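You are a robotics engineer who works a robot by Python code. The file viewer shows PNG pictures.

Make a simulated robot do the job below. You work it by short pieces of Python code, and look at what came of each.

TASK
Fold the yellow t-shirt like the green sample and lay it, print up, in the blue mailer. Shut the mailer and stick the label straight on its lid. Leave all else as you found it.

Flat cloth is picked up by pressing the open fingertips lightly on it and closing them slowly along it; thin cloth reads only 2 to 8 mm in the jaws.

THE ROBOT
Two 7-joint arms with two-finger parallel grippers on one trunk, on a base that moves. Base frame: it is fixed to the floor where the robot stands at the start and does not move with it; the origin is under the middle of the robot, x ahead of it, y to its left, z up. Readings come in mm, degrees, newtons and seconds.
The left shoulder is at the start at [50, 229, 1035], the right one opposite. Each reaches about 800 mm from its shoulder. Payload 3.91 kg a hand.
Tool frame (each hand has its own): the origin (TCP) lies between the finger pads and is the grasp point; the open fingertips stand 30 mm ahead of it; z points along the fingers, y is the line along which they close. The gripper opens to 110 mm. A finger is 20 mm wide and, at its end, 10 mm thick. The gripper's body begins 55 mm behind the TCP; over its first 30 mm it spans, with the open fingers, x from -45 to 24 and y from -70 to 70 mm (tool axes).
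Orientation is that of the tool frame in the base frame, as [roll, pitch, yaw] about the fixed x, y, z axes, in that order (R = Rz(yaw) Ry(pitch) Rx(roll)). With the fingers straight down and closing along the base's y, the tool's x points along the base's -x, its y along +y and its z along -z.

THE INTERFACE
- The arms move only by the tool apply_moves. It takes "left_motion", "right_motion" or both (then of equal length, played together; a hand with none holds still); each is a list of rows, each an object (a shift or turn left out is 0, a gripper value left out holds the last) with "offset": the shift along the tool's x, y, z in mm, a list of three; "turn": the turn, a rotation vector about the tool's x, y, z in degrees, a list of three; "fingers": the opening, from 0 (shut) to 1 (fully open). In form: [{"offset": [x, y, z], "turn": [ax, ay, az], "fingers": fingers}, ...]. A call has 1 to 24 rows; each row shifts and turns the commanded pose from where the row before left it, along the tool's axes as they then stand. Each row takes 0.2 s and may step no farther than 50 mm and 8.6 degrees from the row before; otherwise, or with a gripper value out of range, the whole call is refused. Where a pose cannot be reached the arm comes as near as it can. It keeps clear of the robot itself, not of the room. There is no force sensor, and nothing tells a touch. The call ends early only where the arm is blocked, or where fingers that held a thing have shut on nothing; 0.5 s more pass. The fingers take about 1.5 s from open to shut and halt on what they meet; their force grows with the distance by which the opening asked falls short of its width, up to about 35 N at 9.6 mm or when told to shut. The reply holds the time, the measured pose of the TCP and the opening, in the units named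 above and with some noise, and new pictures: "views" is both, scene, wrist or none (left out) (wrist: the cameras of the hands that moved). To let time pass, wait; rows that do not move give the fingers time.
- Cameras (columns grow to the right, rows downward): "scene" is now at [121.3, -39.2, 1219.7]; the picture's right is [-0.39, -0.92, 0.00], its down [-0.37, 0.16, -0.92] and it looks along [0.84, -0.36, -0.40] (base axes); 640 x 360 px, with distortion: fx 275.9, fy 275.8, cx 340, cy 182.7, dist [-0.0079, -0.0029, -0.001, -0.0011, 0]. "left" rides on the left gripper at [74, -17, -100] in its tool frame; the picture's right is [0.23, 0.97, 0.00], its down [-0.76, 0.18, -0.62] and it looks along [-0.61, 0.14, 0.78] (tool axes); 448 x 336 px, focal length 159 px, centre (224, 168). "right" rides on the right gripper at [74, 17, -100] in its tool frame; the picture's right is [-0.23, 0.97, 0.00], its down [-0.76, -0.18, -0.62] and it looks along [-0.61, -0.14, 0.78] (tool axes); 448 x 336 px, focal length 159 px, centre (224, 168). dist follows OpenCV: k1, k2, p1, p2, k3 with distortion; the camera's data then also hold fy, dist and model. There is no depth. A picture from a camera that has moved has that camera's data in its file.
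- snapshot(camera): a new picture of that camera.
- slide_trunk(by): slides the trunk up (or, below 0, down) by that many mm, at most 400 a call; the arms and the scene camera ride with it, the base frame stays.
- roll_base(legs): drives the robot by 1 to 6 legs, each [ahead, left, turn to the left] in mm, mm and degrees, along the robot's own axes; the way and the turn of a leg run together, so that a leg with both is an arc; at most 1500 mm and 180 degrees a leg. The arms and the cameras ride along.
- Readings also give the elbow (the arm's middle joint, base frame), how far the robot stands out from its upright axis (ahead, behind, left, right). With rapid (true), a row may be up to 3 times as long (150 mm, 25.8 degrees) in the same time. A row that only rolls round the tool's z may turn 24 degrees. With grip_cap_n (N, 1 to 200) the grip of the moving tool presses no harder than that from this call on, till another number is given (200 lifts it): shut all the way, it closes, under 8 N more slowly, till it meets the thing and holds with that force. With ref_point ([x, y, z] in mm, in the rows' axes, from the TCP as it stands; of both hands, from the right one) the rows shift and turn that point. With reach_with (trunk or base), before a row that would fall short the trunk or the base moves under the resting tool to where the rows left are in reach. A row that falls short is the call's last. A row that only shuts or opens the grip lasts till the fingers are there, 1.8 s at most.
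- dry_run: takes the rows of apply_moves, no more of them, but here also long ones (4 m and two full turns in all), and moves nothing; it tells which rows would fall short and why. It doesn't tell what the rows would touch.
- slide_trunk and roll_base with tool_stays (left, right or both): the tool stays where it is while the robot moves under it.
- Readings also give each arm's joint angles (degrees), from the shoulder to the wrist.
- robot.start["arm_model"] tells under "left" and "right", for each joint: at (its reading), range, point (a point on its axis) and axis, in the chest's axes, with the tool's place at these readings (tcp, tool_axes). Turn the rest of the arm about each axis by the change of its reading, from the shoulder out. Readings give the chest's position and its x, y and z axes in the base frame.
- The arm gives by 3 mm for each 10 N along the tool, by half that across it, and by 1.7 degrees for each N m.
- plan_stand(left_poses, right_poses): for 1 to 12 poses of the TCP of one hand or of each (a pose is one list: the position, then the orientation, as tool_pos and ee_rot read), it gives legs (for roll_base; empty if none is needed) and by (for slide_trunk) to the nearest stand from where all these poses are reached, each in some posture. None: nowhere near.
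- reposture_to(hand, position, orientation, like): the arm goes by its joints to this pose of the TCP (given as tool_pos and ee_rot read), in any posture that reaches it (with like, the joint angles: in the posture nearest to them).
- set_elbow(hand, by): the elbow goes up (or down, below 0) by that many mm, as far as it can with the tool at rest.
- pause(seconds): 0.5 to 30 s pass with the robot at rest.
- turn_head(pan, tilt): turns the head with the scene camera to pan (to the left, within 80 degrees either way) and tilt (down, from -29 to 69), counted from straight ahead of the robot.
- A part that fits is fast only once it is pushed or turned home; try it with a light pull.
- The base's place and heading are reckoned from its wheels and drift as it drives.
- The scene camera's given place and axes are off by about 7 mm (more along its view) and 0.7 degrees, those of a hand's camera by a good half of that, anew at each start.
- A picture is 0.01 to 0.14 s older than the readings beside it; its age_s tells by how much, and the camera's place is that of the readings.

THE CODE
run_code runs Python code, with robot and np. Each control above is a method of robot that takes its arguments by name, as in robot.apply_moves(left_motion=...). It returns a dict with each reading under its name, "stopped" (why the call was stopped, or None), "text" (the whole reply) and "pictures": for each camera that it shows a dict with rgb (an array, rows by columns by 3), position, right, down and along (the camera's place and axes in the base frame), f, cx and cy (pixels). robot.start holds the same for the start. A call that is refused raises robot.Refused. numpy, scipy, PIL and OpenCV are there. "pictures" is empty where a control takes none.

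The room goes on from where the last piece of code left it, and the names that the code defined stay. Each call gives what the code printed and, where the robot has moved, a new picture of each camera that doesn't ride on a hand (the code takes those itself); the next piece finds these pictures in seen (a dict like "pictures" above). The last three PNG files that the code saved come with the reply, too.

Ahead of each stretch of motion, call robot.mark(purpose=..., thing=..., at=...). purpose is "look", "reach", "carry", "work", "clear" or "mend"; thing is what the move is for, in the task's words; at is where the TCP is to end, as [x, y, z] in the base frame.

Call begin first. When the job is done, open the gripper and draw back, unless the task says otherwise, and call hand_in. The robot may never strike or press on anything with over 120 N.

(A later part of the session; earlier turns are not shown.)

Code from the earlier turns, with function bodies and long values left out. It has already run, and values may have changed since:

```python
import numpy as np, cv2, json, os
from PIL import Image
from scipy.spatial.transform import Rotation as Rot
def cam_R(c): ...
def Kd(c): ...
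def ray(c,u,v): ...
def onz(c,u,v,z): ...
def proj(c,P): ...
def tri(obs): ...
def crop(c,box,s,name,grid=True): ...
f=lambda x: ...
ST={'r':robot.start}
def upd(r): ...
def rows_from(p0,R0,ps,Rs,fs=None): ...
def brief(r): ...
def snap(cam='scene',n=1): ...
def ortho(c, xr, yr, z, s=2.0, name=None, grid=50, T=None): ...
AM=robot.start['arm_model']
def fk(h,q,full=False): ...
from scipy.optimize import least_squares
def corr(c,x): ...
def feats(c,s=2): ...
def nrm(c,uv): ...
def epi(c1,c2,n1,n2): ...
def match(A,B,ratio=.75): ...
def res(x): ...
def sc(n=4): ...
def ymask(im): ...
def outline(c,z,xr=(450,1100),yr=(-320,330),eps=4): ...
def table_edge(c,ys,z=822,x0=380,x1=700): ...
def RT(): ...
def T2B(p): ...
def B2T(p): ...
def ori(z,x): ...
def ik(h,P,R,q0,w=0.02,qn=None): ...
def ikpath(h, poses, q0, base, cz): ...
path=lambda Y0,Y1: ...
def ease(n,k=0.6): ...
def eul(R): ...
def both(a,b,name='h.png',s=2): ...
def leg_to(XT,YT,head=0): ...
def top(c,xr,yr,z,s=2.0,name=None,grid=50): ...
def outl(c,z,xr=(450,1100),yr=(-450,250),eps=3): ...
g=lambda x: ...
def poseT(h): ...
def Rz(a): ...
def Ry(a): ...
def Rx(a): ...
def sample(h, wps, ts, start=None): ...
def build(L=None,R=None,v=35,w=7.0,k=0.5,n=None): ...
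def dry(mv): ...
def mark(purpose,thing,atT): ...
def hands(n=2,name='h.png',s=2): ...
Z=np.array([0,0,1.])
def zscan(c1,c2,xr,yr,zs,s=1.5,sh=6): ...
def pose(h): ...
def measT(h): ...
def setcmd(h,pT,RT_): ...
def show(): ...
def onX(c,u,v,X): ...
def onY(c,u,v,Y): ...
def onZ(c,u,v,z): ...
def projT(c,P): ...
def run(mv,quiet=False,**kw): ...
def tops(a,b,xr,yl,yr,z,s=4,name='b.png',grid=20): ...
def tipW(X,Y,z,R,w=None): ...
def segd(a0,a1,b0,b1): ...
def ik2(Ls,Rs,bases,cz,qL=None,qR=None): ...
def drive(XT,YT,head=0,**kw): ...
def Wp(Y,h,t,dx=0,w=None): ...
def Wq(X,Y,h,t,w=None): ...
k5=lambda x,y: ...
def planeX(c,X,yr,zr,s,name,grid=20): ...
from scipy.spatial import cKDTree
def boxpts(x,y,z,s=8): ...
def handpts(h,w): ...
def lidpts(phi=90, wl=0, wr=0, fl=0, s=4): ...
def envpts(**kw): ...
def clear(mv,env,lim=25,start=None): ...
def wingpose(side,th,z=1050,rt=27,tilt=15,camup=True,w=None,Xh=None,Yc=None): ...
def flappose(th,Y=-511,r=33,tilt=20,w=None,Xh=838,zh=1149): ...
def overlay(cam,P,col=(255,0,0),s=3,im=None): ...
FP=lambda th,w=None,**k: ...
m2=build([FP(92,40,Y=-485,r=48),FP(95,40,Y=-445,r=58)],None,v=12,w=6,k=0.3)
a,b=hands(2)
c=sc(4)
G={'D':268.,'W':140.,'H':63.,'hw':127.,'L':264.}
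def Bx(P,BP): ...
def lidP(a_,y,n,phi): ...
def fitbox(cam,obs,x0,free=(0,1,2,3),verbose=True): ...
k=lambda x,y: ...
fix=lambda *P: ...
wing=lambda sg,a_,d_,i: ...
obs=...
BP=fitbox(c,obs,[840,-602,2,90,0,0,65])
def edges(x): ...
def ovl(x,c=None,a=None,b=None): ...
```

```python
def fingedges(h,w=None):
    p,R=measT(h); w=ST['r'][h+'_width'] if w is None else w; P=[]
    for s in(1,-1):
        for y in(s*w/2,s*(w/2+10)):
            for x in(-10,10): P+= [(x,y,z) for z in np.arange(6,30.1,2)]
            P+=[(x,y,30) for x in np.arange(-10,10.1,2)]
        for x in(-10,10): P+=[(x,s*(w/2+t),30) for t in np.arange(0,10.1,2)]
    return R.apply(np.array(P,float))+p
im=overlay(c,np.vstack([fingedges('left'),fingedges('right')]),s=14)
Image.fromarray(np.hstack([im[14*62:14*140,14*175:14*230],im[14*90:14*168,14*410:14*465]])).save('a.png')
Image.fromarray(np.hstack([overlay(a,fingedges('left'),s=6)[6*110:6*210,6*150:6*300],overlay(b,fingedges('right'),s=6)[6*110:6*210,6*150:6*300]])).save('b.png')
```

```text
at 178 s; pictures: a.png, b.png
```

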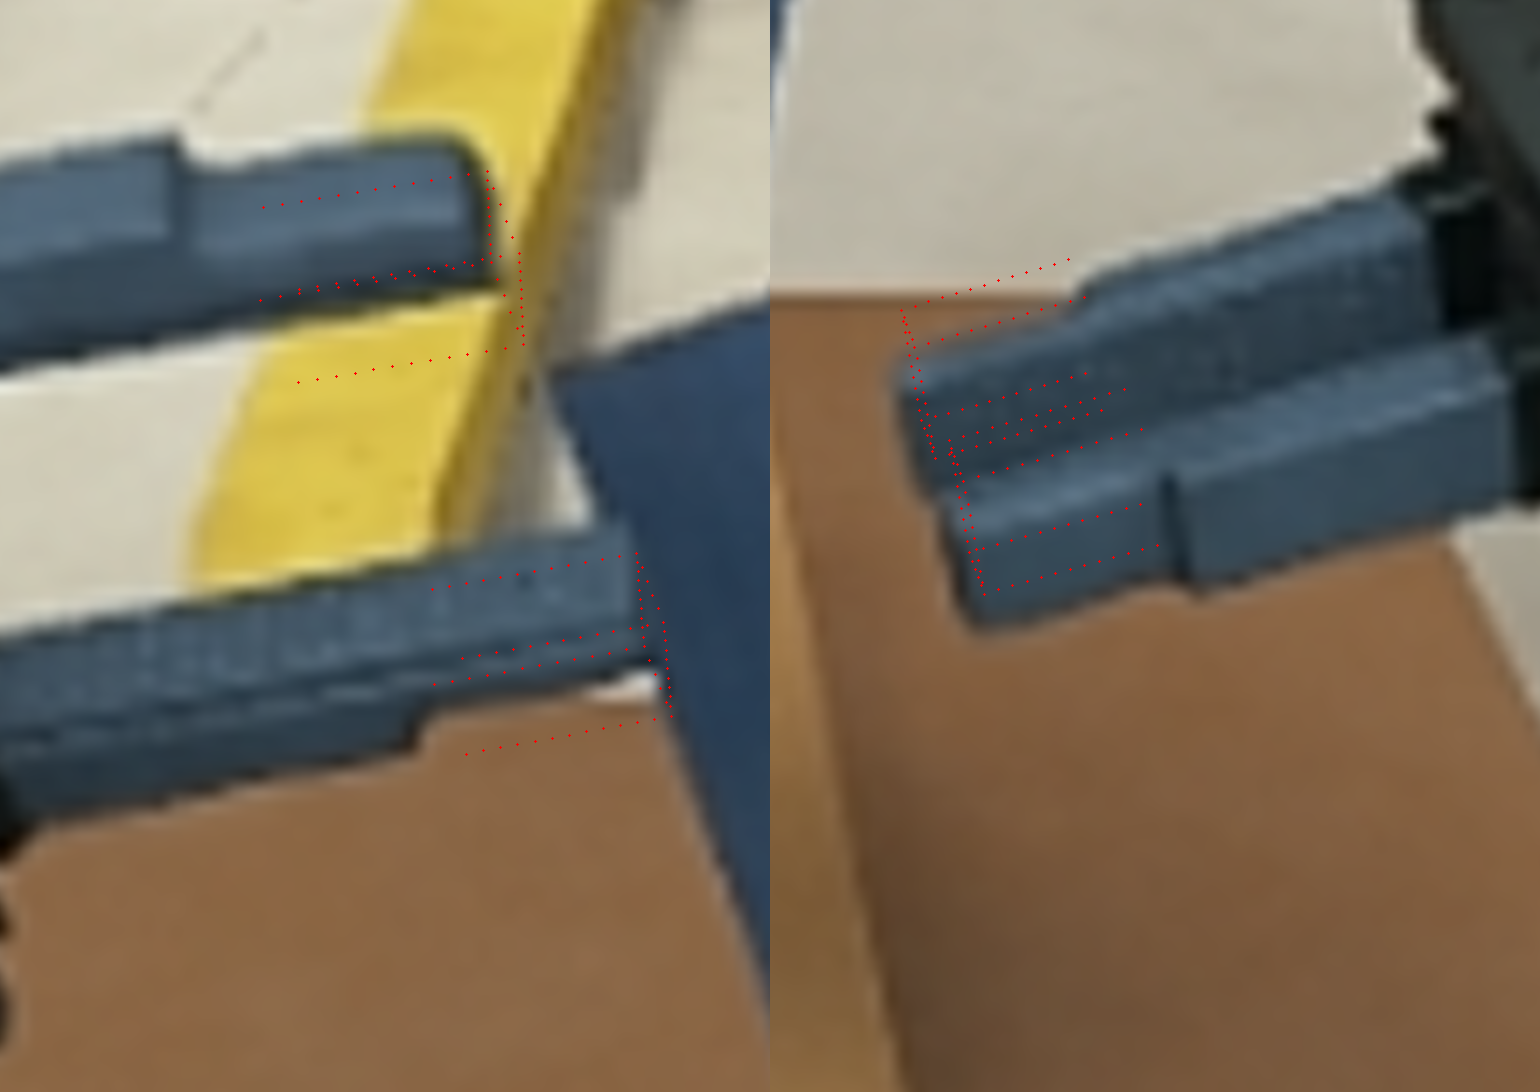

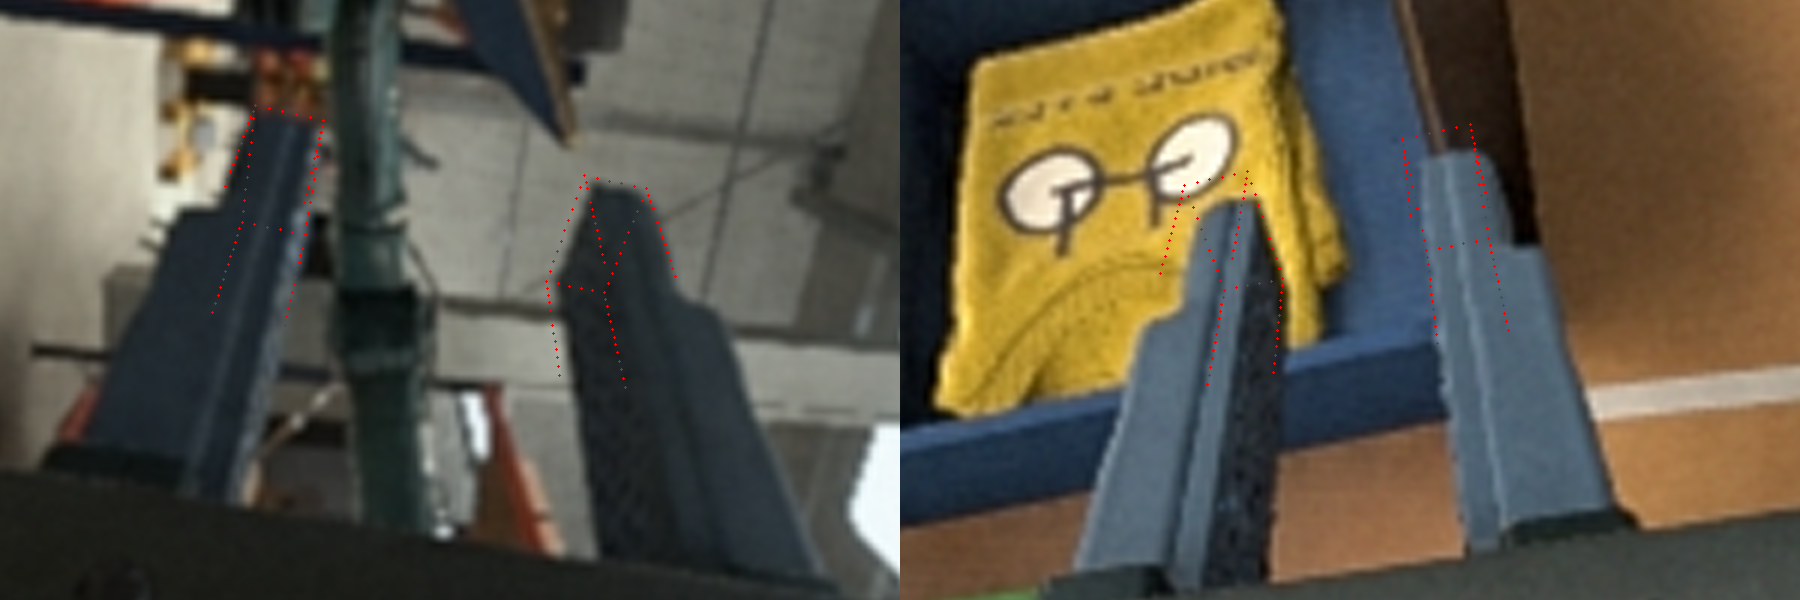

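```python
print(BP,G)
c=sc(3)
from PIL import Image
Image.fromarray(c['rgb']).resize((1280,720),Image.LANCZOS).save('s.png')
a,b=hands(3)
```

```text
[ 845.2 -599.6    2.4   89.5    0.     0.    65. ] {'D': 268.0, 'W': 140.0, 'H': 63.0, 'hw': 127.0, 'L': 264.0}
at 178 s; pictures: s.png, h.png
```

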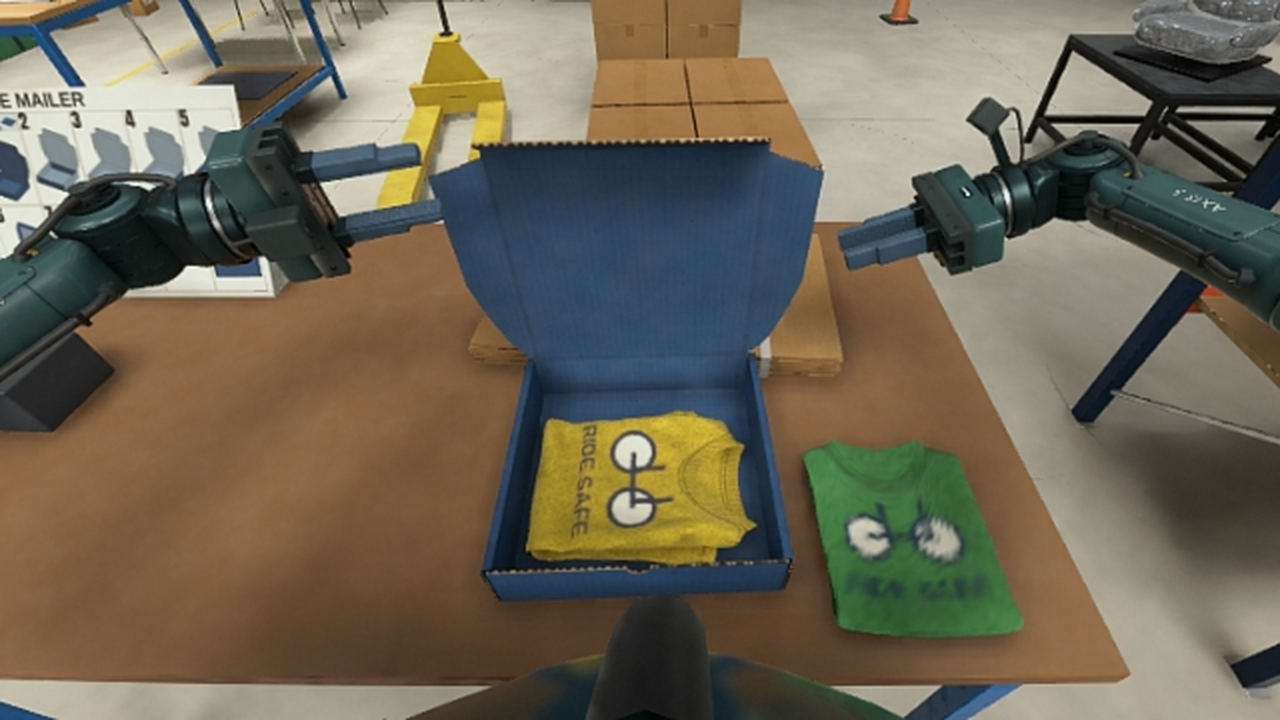

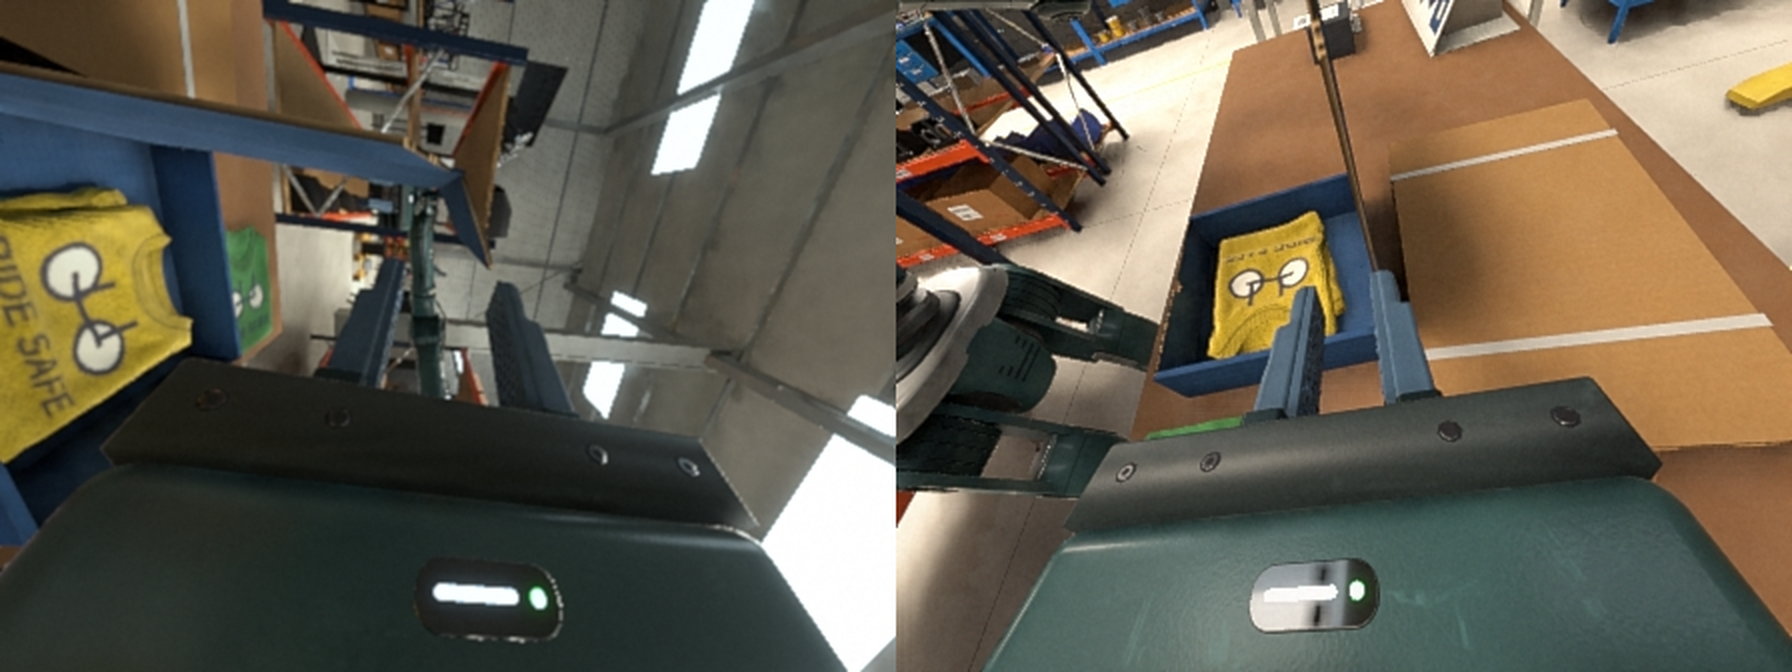

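```python
print({h:np.round(AM[h]['range']).tolist() for h in ('left','right')})
show()
ovl(BP,c,a,b)
```

```text
{'left': [[-66.0, 170.0], [-23.0, 147.0], [-147.0, 147.0], [2.0, 144.0], [-164.0, 164.0], [-115.0, 115.0], [-172.0, 172.0]], 'right': [[-66.0, 170.0], [-23.0, 147.0], [-147.0, 147.0], [2.0, 144.0], [-164.0, 164.0], [-115.0, 115.0], [-172.0, 172.0]]}
t 177.5 stopped None chestz 1214.5
  left [ 771.7 -416.3 1139.2] z [0.31, -0.95, 0.03] x [0.95, 0.31, 0.08] w 40.0 q [48, 62, -47, 90, -20, 52, 0] elb [ 425. -151. 1118.] err [-0.8  0.1  0.1] 0.2
  right [ 838.  -840.1 1060.3] z [-0.0, 0.94, -0.34] x [-0.0, 0.34, 0.94] w 23.9 q [78, 40, -84, 52, -25, 76, -93] elb [  544. -1061.  1165.] err [0.  0.1 0. ] 0.2
at 178 s; pictures: a.png, b.png
```

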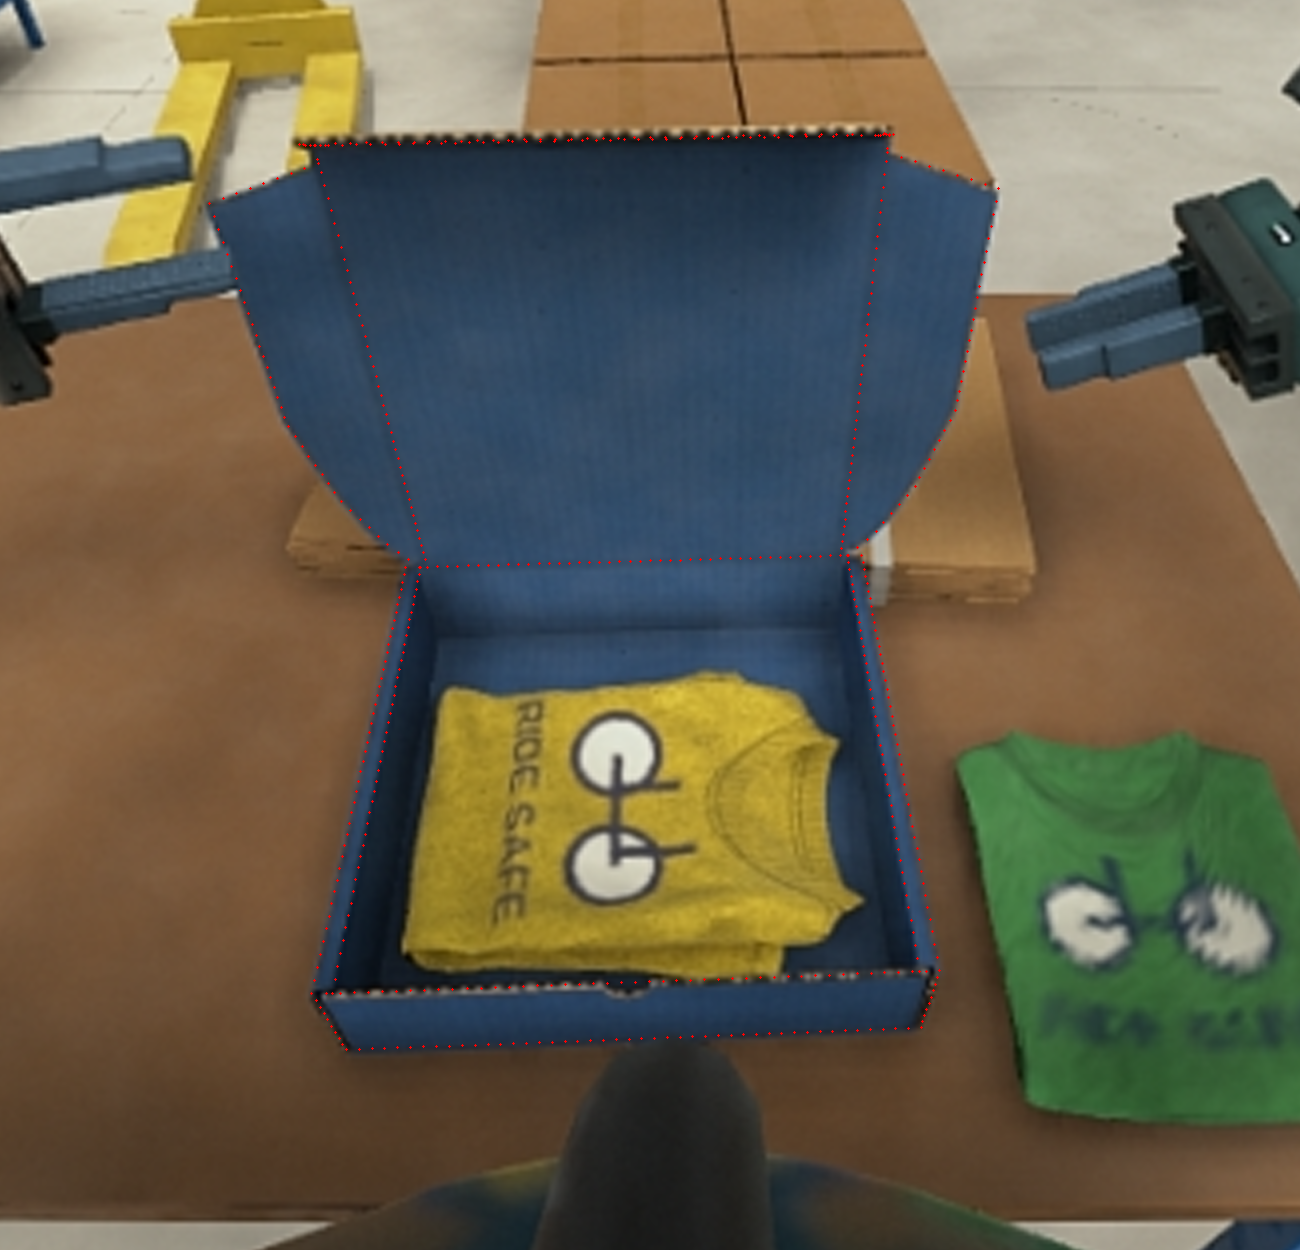

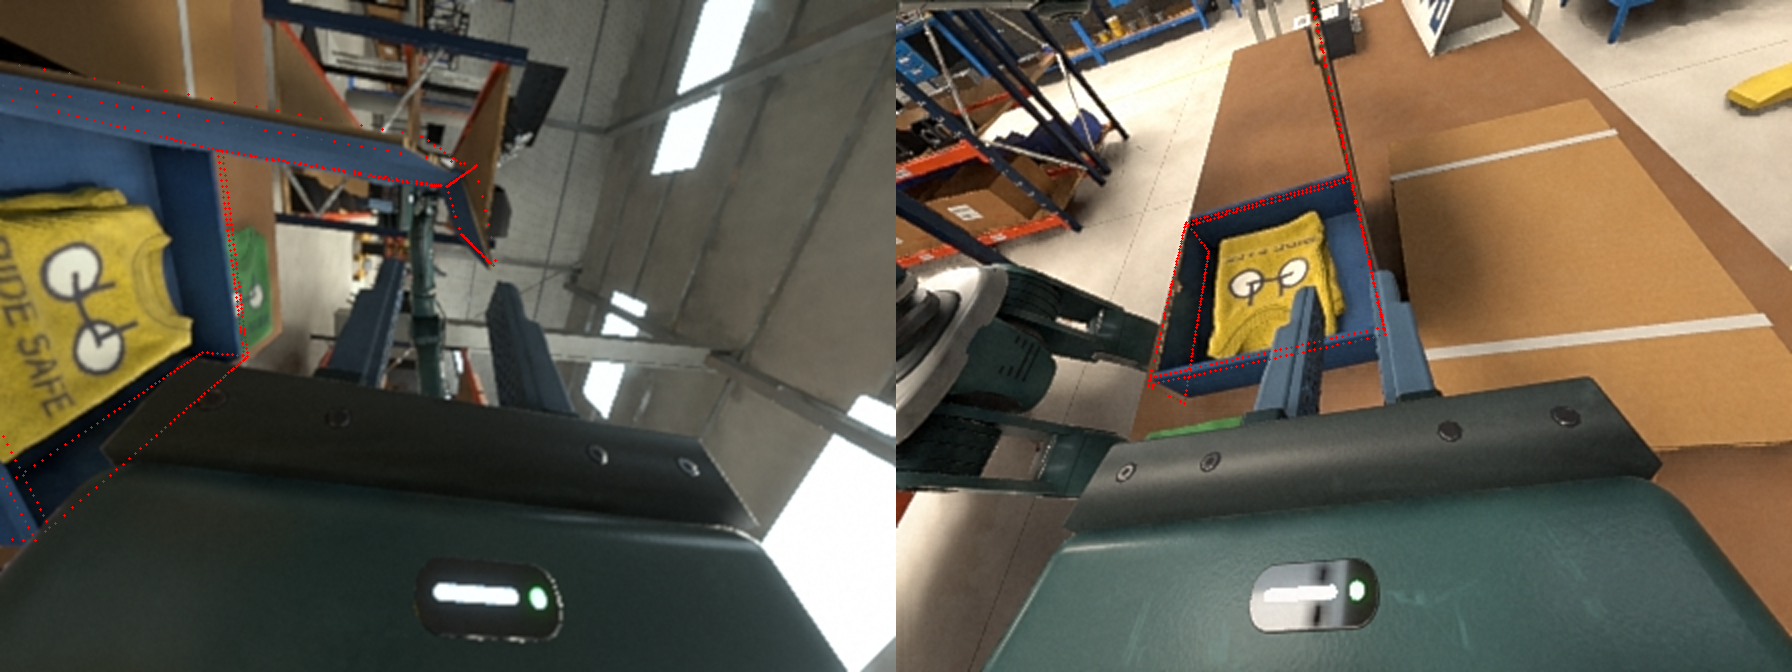

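```python
OFF={'left':np.array([-1,1.5,-4.5]),'right':np.array([2.0,-1,4.5])}
SG={'left':1,'right':-1}
def toT(h,p,R,w,bp=None):
    bp=BP if bp is None else bp
    return (Bx(p,bp)+OFF[h],Rz(bp[2])*R,w)
def lidR(phi): return Ry(phi-90)   # upright lid -> lid at phi
def forkB(h,th,a=215,d=27,e=25,w=8,phi=89.5,nb=-1.5):
    sg=SG[h]; t=np.radians(th); out=np.array([-np.sin(t),sg*np.cos(t),0]); e=np.radians(e)
    R=lidR(phi)*ori(-out*np.cos(e)-Z*np.sin(e),Z)
    tip=lidP(a,sg*(G['hw']+d*np.cos(t)),nb+d*np.sin(t),phi)
    return tip-30*R.apply([0,0,1]),R,w
def pushB(h,phi,psi,pitch,w,a=224,n=25,y=121.5,roll=0):
    sg=SG[h]; s=np.radians(psi); R=Ry(pitch)*ori([np.cos(s),-sg*np.sin(s),0],Z)*Rz(sg*roll)
    so=np.sign(R.apply([0,1,0])@np.array([np.sin(s),sg*np.cos(s),0]))   # outer finger side
    return lidP(a,sg*y,n,phi)-R.apply([10,so*w/2,30]),R,w
def panel(phi,thw,fl,sg,s=2.0):
    A=np.arange(0,256.1,s); dm=np.interp(A,[0,20,55,110,238,256],[5,20,39,54,54,0]); t=np.radians(thw)
    wg=np.array([lidP(a_,sg*(127+d_*np.cos(t)+1.5*np.sin(t)),d_*np.sin(t)-1.5*np.cos(t),phi) for a_,m in zip(A,dm) if a_>150 for d_ in np.linspace(0,m,int(m/s)+2)])
    t=np.radians(fl); fp=np.array([lidP(264+d_*np.cos(t),sg*y,d_*np.sin(t),phi) for d_ in np.arange(0,56.1,s) for y in np.linspace(0,np.interp(d_,[0,36,50,56],[122,122,116,102]),50)])
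    ld=np.array([lidP(a_,sg*y,-1.5,phi) for a_ in np.arange(100,264.1,4) for y in np.linspace(0,127,32)])
    wl=np.vstack([boxpts((-268,0),sorted((sg*131,sg*140)),(0,63),4),boxpts((-268,-265),(-140,140),(0,63),4)])
    return {'wing':wg,'flap':fp,'lid':ld,'wall':wl}
def sdbox(P,lo,hi):
    c_=(np.array(lo)+hi)/2;h_=(np.array(hi)-lo)/2;q=np.abs(P-c_)-h_
    return np.linalg.norm(np.maximum(q,0),axis=1)+np.minimum(q.max(1),0)
def parts(h,w):
    sg=-1 if h=='left' else 1
    return {'f+':[((-10,w/2,5),(10,w/2+10,30)),((-10,w/2,-55),(10,w/2+16,5))],'f-':[((-10,-w/2-10,5),(10,-w/2,30)),((-10,-w/2-16,-55),(10,-w/2,5))],
            'body':[((-45,-72,-120),(24,72,-55)),((-50,-50,-240),(50,50,-120)),((62,sg*17-22,-135),(108,sg*17+22,-88))]}
def chk(h,pose_,env,lim=15):
    p,R,w=pose_; o={}
    for en,P in env.items():
        Q=R.inv().apply(P-p)
        for pn,bs in parts(h,w).items():
            d_=min(sdbox(Q,*b_).min() for b_ in bs)
            if d_<lim:o[pn+':'+en]=round(float(d_),1)
    return o
print('left tool y at fork',forkB('left',80)[1].apply([0,1,0]))
for psi,w in((27,25),(40,28),(50,32),(60,34)):
    print('psi',psi,'w',w)
    for phi,pit in((89.5,25),(70,20),(50,12),(35,6),(20,0),(16,0)):
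        print('  ',phi,chk('left',pushB('left',phi,psi,pit,w),panel(phi,105,65,1)))
```

```text
left tool y at fork [-0.2 -1.  -0. ]
psi 27 w 25
   89.5 {'f+:wing': 4.8, 'f-:wing': 0.2}
   70 {'f+:wing': 5.1, 'f-:wing': 0.2}
   50 {'f+:wing': 6.0, 'f-:wing': 0.3}
   35 {'f+:wing': 7.1, 'f-:wing': 0.3, 'f+:flap': 9.8}
   20 {'f+:wing': 8.6, 'f-:wing': 0.3, 'f+:flap': 0.4}
   16 {'f+:wing': 9.5, 'f-:wing': 0.2, 'f+:flap': -2.7}
psi 40 w 28
   89.5 {'f+:wing': 2.9, 'f-:wing': 0.2}
   70 {'f+:wing': 3.3, 'f-:wing': 0.1}
   50 {'f+:wing': 4.6, 'f-:wing': 0.3}
   35 {'f+:wing': 6.2, 'f-:wing': 0.3, 'f+:flap': 11.9}
   20 {'f+:wing': 8.2, 'f-:wing': 0.4, 'f+:flap': 2.4}
   16 {'f+:wing': 9.5, 'f-:wing': 0.3, 'f+:flap': 0.1}
psi 50 w 32
   89.5 {'f+:wing': 3.9, 'f-:wing': 0.2}
   70 {'f+:wing': 4.4, 'f-:wing': 0.1}
   50 {'f+:wing': 6.0, 'f-:wing': 0.3}
   35 {'f+:wing': 7.9, 'f-:wing': 0.3, 'f+:flap': 12.5}
   20 {'f+:wing': 10.2, 'f-:wing': 0.4, 'f+:flap': 4.6}
   16 {'f+:wing': 11.7, 'f-:wing': 0.3, 'f+:flap': 1.8}
psi 60 w 34
   89.5 {'f+:wing': 3.8, 'f-:wing': 0.2}
   70 {'f+:wing': 4.4, 'f-:wing': 0.1}
   50 {'f+:wing': 6.2, 'f-:wing': 0.3}
   35 {'f+:wing': 8.3, 'f-:wing': 0.3, 'f+:flap': 14.1}
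   20 {'f+:wing': 11.0, 'f-:wing': 0.4, 'f+:flap': 7.0}
   16 {'f+:wing': 12.5, 'f-:wing': 0.4, 'f+:flap': 4.0}
at 178 s; pictures: none, as the robot has not moved
```

```python
def seq(h,psi=52,e=25):
    S=[forkB(h,0,d=75,w=24,e=e),forkB(h,0,w=9,e=e),forkB(h,25,e=e),forkB(h,50,e=e),forkB(h,78,e=e)]
    S+=[pushB(h,89.5,32,25,20,y=126),pushB(h,89.5,psi,25,33)]
    S+=[pushB(h,phi,psi,pit,w) for phi,pit,w in((70,20,33),(50,12,32),(35,6,30),(20,0,28))]
    return [toT(h,*s) for s in S]
Ls,Rs=seq('left'),seq('right')
base=(250.8,-648.7)
ik2(Ls,Rs,[base]*len(Ls),ST['r']['chest position'][2],qL=[50,55,-50,85,-20,55,-92])
```

```text
(250.8, -648.7) L [ 834. -369. 1108.] [ 77  46 -67  49 -41  89 -85] 0 el [ 526. -211. 1170.] | R [ 856. -830. 1117.] [ 87  35 -86  47 -29  82 -87] 0 el [  565. -1041.  1201.] [805, 685, 686, 561]
(250.8, -648.7) L [ 836. -417. 1108.] [ 76  45 -68  57 -41  81 -81] 0 el [ 530. -215. 1167.] | R [ 854. -782. 1117.] [ 87  33 -86  52 -29  75 -84] 0 el [  570. -1031.  1200.] [709, 589, 591, 465]
(250.8, -648.7) L [ 813. -423. 1108.] [ 73  62 -71  90 -49  45 -57] 0 el [ 456. -154. 1172.] | R [ 831. -778. 1117.] [ 90  50 -94  88 -39  36 -59] 0 el [  515. -1103.  1215.] [667, 561, 562, 445]
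(250.8, -648.7) L [ 795. -438. 1108.] [  61   66  -60  113 -110   32   11] 0 el [ 428. -143. 1155.] | R [ 812. -764. 1117.] [  72   52  -71  110 -119   35   22] 0 el [  497. -1112.  1157.] [548, 481, 482, 391]
(250.8, -648.7) L [ 785. -462. 1108.] [  54   53  -55  125 -158   67   58] 0 el [ 470. -182. 1108.] | R [ 800. -741. 1117.] [  69   40  -70  119 -159   70   64] 0 el [  537. -1061.  1130.] [351, 344, 345, 300]
(250.8, -648.7) L [ 780. -467. 1108.] [  51   62  -52  121 -135   37   47] 0 el [ 431. -153. 1125.] | R [ 794. -736. 1117.] [  65   48  -66  117 -141   42   55] 0 el [  503. -1098.  1129.] [471, 415, 416, 328]
(250.8, -648.7) L [ 779. -466. 1109.] [ 36  56 -31 110 -85  36  -8] 0 el [ 420. -168. 1078.] | R [ 793. -738. 1118.] [ 54  48 -53 107 -94  31   4] 0 el [  486. -1098.  1097.] [572, 473, 473, 359]
(250.8, -648.7) L [ 706. -469. 1084.] [ 19  68 -28 125 -85  19 -11] 0 el [ 357. -135. 1104.] | R [ 720. -741. 1093.] [  40   56  -48  123 -110   24   13] 0 el [  431. -1126.  1082.] [572, 473, 473, 359]
(250.8, -648.7) L [ 643. -471. 1033.] [  16   81  -49  131 -113  -10    4] 0 el [ 331. -116. 1155.] | R [ 657. -744. 1042.] [  15   58  -39  131 -124   13    7] 0 el [  362. -1133.  1048.] [573, 474, 474, 360]
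(250.8, -648.7) L [ 610. -472.  982.] [   8   78  -55  128 -119  -23   -7] 0 el [ 323. -120. 1137.] | R [ 624. -746.  991.] [   6   59  -44  128 -127   -1   -6] 0 el [  332. -1136.  1044.] [574, 475, 475, 361]
(250.8, -648.7) L [ 590. -472.  924.] [   6   71  -63  118 -129  -34  -11] 0 el [ 322. -132. 1100.] | R [ 605. -747.  933.] [   8   58  -58  119 -133  -18  -10] 0 el [  335. -1133.  1041.] [575, 477, 476, 362]
at 178 s; pictures: none, as the robot has not moved
```

```python
def seq2(h,D_):
    S=[forkB(h,0,d=75,w=24),forkB(h,0,w=9),forkB(h,25),forkB(h,50),forkB(h,76)]
    S+=[pushB(h,*x) for x in D_]
    return [toT(h,*s) for s in S]
for D_ in ([(89.5,42,25,31),(70,58,20,34),(50,72,14,35),(35,78,8,33),(20,80,0,30)],
           [(89.5,42,25,31),(70,58,30,34),(50,72,30,35),(35,78,25,33),(20,80,15,30)]):
    Ls,Rs=seq2('left',D_),seq2('right',D_)
    ik2(Ls,Rs,[base]*len(Ls),ST['r']['chest position'][2],qL=[50,55,-50,85,-20,55,-92])
    for x in D_: print('  ',x,chk('left',pushB('left',*x),panel(x[0],105,65,1)))
```

```text
(250.8, -648.7) L [ 834. -369. 1108.] [ 77  46 -67  49 -41  89 -85] 0 el [ 526. -211. 1170.] | R [ 856. -830. 1117.] [ 87  35 -86  47 -29  82 -87] 0 el [  565. -1041.  1201.] [805, 685, 686, 561]
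(250.8, -648.7) L [ 836. -417. 1108.] [ 76  45 -68  57 -41  81 -81] 0 el [ 530. -215. 1167.] | R [ 854. -782. 1117.] [ 87  33 -86  52 -29  75 -84] 0 el [  570. -1031.  1200.] [709, 589, 591, 465]
(250.8, -648.7) L [ 813. -423. 1108.] [ 73  62 -71  90 -49  45 -57] 0 el [ 456. -154. 1172.] | R [ 831. -778. 1117.] [ 90  50 -94  88 -39  36 -59] 0 el [  515. -1103.  1215.] [667, 561, 562, 445]
(250.8, -648.7) L [ 795. -438. 1108.] [  61   66  -60  113 -110   32   11] 0 el [ 428. -143. 1155.] | R [ 812. -764. 1117.] [  72   52  -71  110 -119   35   22] 0 el [  497. -1112.  1157.] [548, 481, 482, 391]
(250.8, -648.7) L [ 785. -460. 1108.] [  54   54  -53  125 -156   64   56] 0 el [ 465. -178. 1108.] | R [ 800. -743. 1117.] [  68   41  -68  119 -157   68   62] 0 el [  532. -1066.  1128.] [366, 357, 358, 307]
(250.8, -648.7) L [ 778. -471. 1109.] [  50   64  -51  117 -112   27   25] 0 el [ 425. -148. 1127.] | R [ 792. -733. 1118.] [  67   51  -68  113 -124   29   40] 0 el [  495. -1107.  1138.] [517, 438, 439, 336]
(250.8, -648.7) L [ 707. -466. 1083.] [ 12  59 -15 120 -73  33 -27] 0 el [ 353. -157. 1057.] | R [ 721. -744. 1092.] [ 43  57 -51 119 -83  22 -12] 0 el [  433. -1130.  1090.] [601, 491, 492, 372]
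(250.8, -648.7) L [ 648. -462. 1033.] [ -6  47  -2 116 -57  52 -59] 0 el [ 300. -194. 1001.] | R [ 663. -753. 1042.] [ 15  50 -28 116 -58  39 -56] 0 el [  370. -1108.  1018.] [653, 527, 527, 397]
(250.8, -648.7) L [ 617. -460.  982.] [-11  41  -1 111 -54  62 -77] 0 el [ 275. -216.  981.] | R [ 632. -757.  991.] [  5  45 -24 111 -53  49 -76] 0 el [  338. -1091.   992.] [669, 538, 538, 405]
(250.8, -648.7) L [ 599. -460.  924.] [-13  36  -2 102 -54  69 -95] 0 el [ 262. -240.  964.] | R [ 615. -759.  933.] [ -1  39 -23 103 -52  56 -95] 0 el [  317. -1068.   969.] [674, 541, 541, 408]
   (89.5, 42, 25, 31) {'f+:wing': 5.2, 'f-:wing': 0.2}
   (70, 58, 20, 34) {'f+:wing': 4.7, 'f-:wing': 0.1}
   (50, 72, 14, 35) {'f+:wing': 6.7, 'f-:wing': 0.1}
   (35, 78, 8, 33) {'f+:wing': 7.3, 'f-:wing': -0.0}
   (20, 80, 0, 30) {'f+:wing': 7.1, 'f-:wing': -0.1}
(250.8, -648.7) L [ 834. -369. 1108.] [ 77  46 -67  49 -41  89 -85] 0 el [ 526. -211. 1170.] | R [ 856. -830. 1117.] [ 87  35 -86  47 -29  82 -87] 0 el [  565. -1041.  1201.] [805, 685, 686, 561]
(250.8, -648.7) L [ 836. -417. 1108.] [ 76  45 -68  57 -41  81 -81] 0 el [ 530. -215. 1167.] | R [ 854. -782. 1117.] [ 87  33 -86  52 -29  75 -84] 0 el [  570. -1031.  1200.] [709, 589, 591, 465]
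(250.8, -648.7) L [ 813. -423. 1108.] [ 73  62 -71  90 -49  45 -57] 0 el [ 456. -154. 1172.] | R [ 831. -778. 1117.] [ 90  50 -94  88 -39  36 -59] 0 el [  515. -1103.  1215.] [667, 561, 562, 445]
(250.8, -648.7) L [ 795. -438. 1108.] [  61   66  -60  113 -110   32   11] 0 el [ 428. -143. 1155.] | R [ 812. -764. 1117.] [  72   52  -71  110 -119   35   22] 0 el [  497. -1112.  1157.] [548, 481, 482, 391]
(250.8, -648.7) L [ 785. -460. 1108.] [  54   54  -53  125 -156   64   56] 0 el [ 465. -178. 1108.] | R [ 800. -743. 1117.] [  68   41  -68  119 -157   68   62] 0 el [  532. -1066.  1128.] [366, 357, 358, 307]
(250.8, -648.7) L [ 778. -471. 1109.] [  50   64  -51  117 -112   27   25] 0 el [ 425. -148. 1127.] | R [ 792. -733. 1118.] [  67   51  -68  113 -124   29   40] 0 el [  495. -1107.  1138.] [517, 438, 439, 336]
(250.8, -648.7) L [ 707. -466. 1089.] [ 22  66 -26 120 -70  32 -15] 0 el [ 368. -140. 1097.] | R [ 722. -744. 1098.] [ 50  58 -55 118 -82  27   0] 0 el [  444. -1132.  1107.] [601, 491, 492, 372]
(250.8, -648.7) L [ 648. -462. 1040.] [ -2  57  -8 118 -53  47 -43] 0 el [ 316. -161. 1043.] | R [ 663. -753. 1049.] [ 23  55 -36 117 -57  38 -36] 0 el [  389. -1126.  1050.] [653, 526, 527, 397]
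(250.8, -648.7) L [ 616. -460.  989.] [-10  50  -5 113 -50  56 -61] 0 el [ 286. -184. 1013.] | R [ 631. -757.  998.] [ 10  51 -30 113 -51  45 -58] 0 el [  354. -1112.  1017.] [669, 538, 538, 405]
(250.8, -648.7) L [ 597. -460.  929.] [-13  42  -6 105 -51  63 -81] 0 el [ 267. -212.  986.] | R [ 613. -759.  938.] [  2  44 -27 106 -50  52 -79] 0 el [  326. -1088.   987.] [674, 541, 541, 408]
   (89.5, 42, 25, 31) {'f+:wing': 5.2, 'f-:wing': 0.2}
   (70, 58, 30, 34) {'f+:wing': 6.2, 'f-:wing': 0.3}
   (50, 72, 30, 35) {'f+:wing': 11.4, 'f-:wing': 0.2, 'f+:flap': 12.8}
   (35, 78, 25, 33) {'f+:wing': 10.9, 'f-:wing': 0.0, 'f+:flap': 10.6}
   (20, 80, 15, 30) {'f+:wing': 7.6, 'f-:wing': 0.1, 'f+:flap': 11.4}
at 178 s; pictures: none, as the robot has not moved
```

```python
def envT(bp,fl=None):
    x=np.array(bp,float); P=[]
    for sg,i in((1,4),(-1,5)):
        pn=panel(x[3],x[i],x[6],sg,s=4)
        P+=[pn['wing'],pn['flap'],pn['lid'],pn['wall']]
    e={'box':Bx(np.vstack(P),x[:3])}
    e['stack']=boxpts((888,1250),(-870,-348),(822,858),10); e['sample']=boxpts((535,755),(-968,-788),(822,842),10)
    return {k:cKDTree(v) for k,v in e.items()}
L1=toT('left',*forkB('left',0,d=66,w=24)); R1=toT('right',*forkB('right',0,d=66,w=24))
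pL,RLc=poseT('left'); pR,RRc=poseT('right')
from scipy.spatial.transform import Slerp
def mid(A,B,t): return Slerp([0,1],Rot.concatenate([A,B]))(t)
Lm=(np.array([795,-366,1128.]),mid(RLc,L1[1],0.5),32); Rm=((pR+R1[0])/2+[0,-3,0],mid(RRc,R1[1],0.5),24)
mv=build([Lm,L1],[Rm,R1],v=30,w=7.5)
clear(mv,envT(BP)); dry(mv); print(L1[0],R1[0])
```

```text
clear: {('left', 'fing', 'box'): (15, 15), ('right', 'fing', 'box'): (13, 15), 'hands': (377, 0)}
16 rows: every row is in reach
[ 834.5 -378.1 1108.2] [ 856.  -820.6 1117.2]
at 178 s; pictures: scene
```

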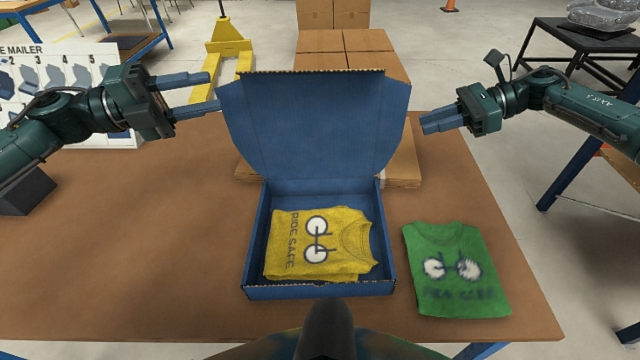

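```python
mark('reach','the side wings of the mailer lid',toT('left',*forkB('left',0))[0])
run(mv)
c=sc(3); a,b=hands(3)
def zoom(cam,box,s): 
    return cv2.resize(cam['rgb'][box[1]:box[3],box[0]:box[2]],None,fx=s,fy=s,interpolation=cv2.INTER_CUBIC)
A=overlay(a,fingedges('left'),s=4); B=overlay(b,fingedges('right'),s=4)
Image.fromarray(np.hstack([A[100:900,500:1300],B[100:900,500:1300]])).save('a.png')
```

```text
16 rows
t 181.2 stopped None chestz 1214.5
  left [ 834.2 -379.  1108.1] z [0.04, -0.91, -0.42] x [0.01, -0.42, 0.91] w 24.6 q [69, 41, -47, 50, -56, 92, -79] elb [ 529. -223. 1141.] err [-0.3 -0.9 -0.1] 0.1
  right [ 856.5 -820.8 1116.4] z [-0.04, 0.91, -0.42] x [-0.02, 0.42, 0.91] w 23.9 q [86, 34, -85, 46, -29, 82, -87] elb [  566. -1034.  1199.] err [ 0.5 -0.3 -0.8] 0.2
at 181 s; pictures: scene, h.png, a.png
```

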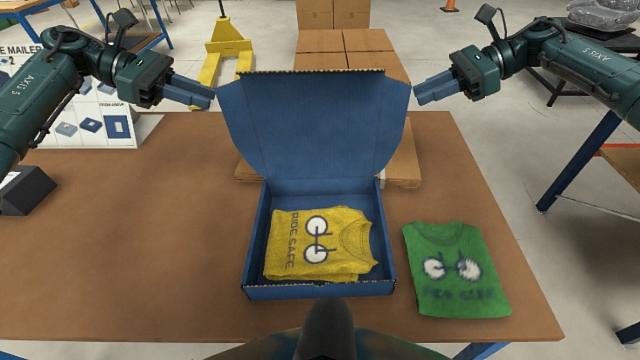

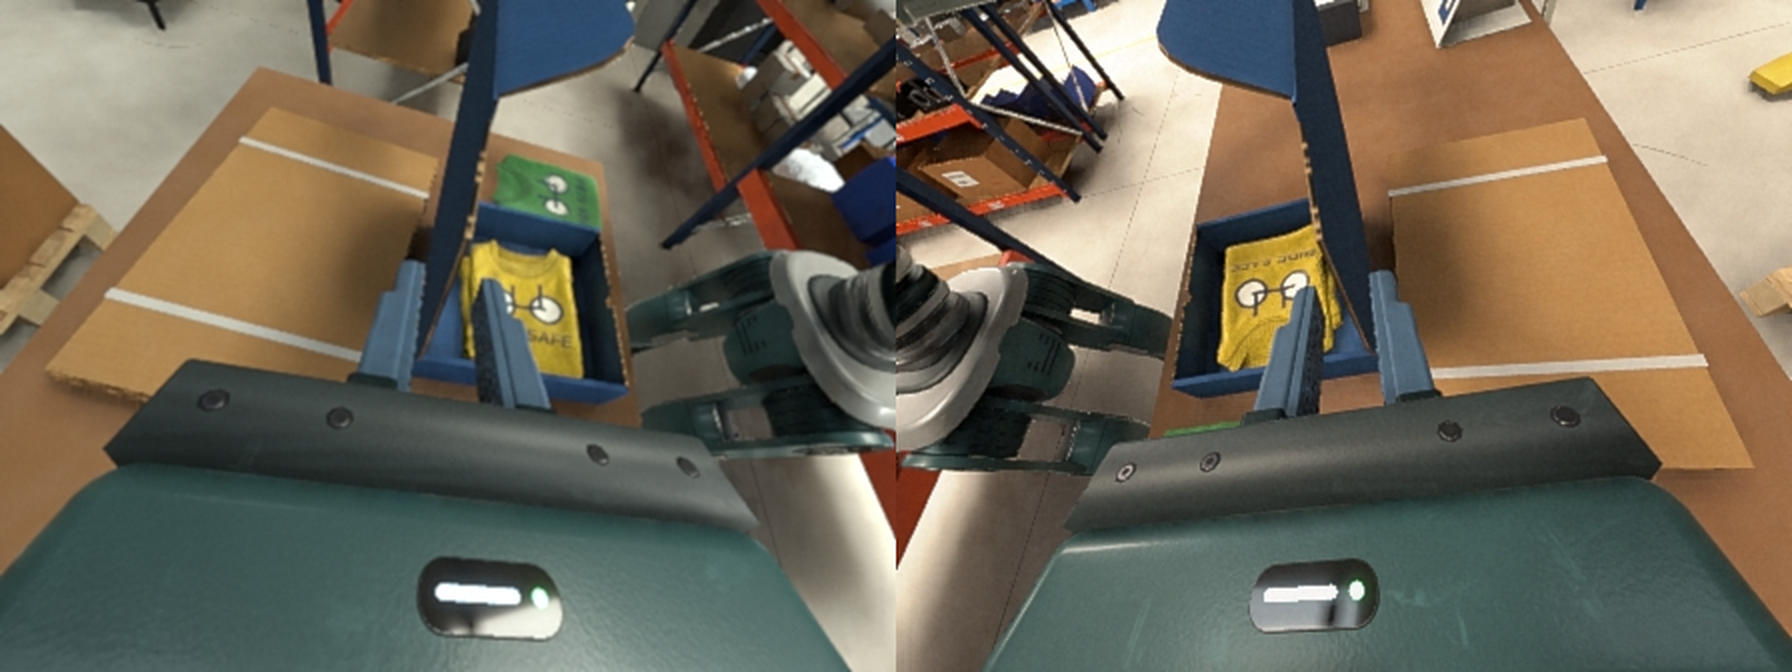

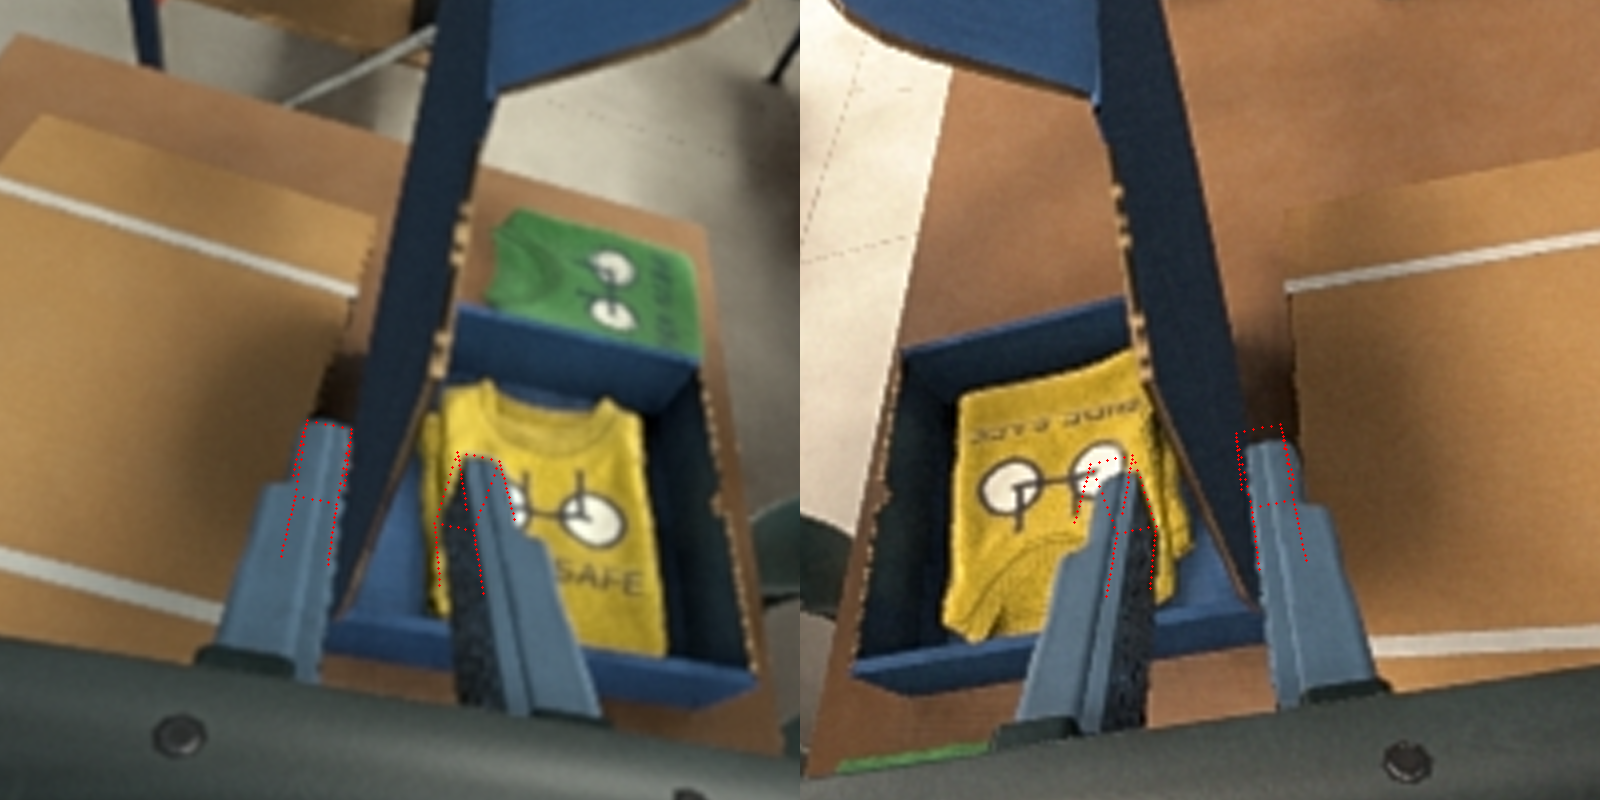

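```python
def hc(cam,h):
    # hand camera corrected so that the fingers match
    du,dv={'left':(0.2,0.4),'right':(2.0,3.6)}[h]
    cam=dict(cam); r_,d_,a_=[np.array(cam[k],float) for k in('right','down','along')]
    Rr=Rot.from_rotvec(r_*(dv/159.)-d_*(du/159.))
    cam['right'],cam['down'],cam['along']=Rr.apply(r_),Rr.apply(d_),Rr.apply(a_); return cam
def hov(x,a,b,box=(125,25,325,225),s=4,name='a.png'):
    ims=[]
    for h,cam in(('left',a),('right',b)):
        cam=hc(cam,h); im=overlay(cam,fingedges(h),s=s); im=overlay(cam,edges(x)+OFF[h],col=(0,255,0),s=s,im=im)
        ims.append(im[box[1]*s:box[3]*s,box[0]*s:box[2]*s])
    Image.fromarray(np.hstack(ims)).save(name)
hov(BP,a,b)
im=overlay(c,np.vstack([fingedges(h)-OFF[h] for h in OFF]),s=4); im=overlay(c,edges(BP),col=(0,255,0),s=4,im=im)
Image.fromarray(im[150:700,550:2000]).save('b.png')
```

```text
at 181 s; pictures: a.png, b.png
```

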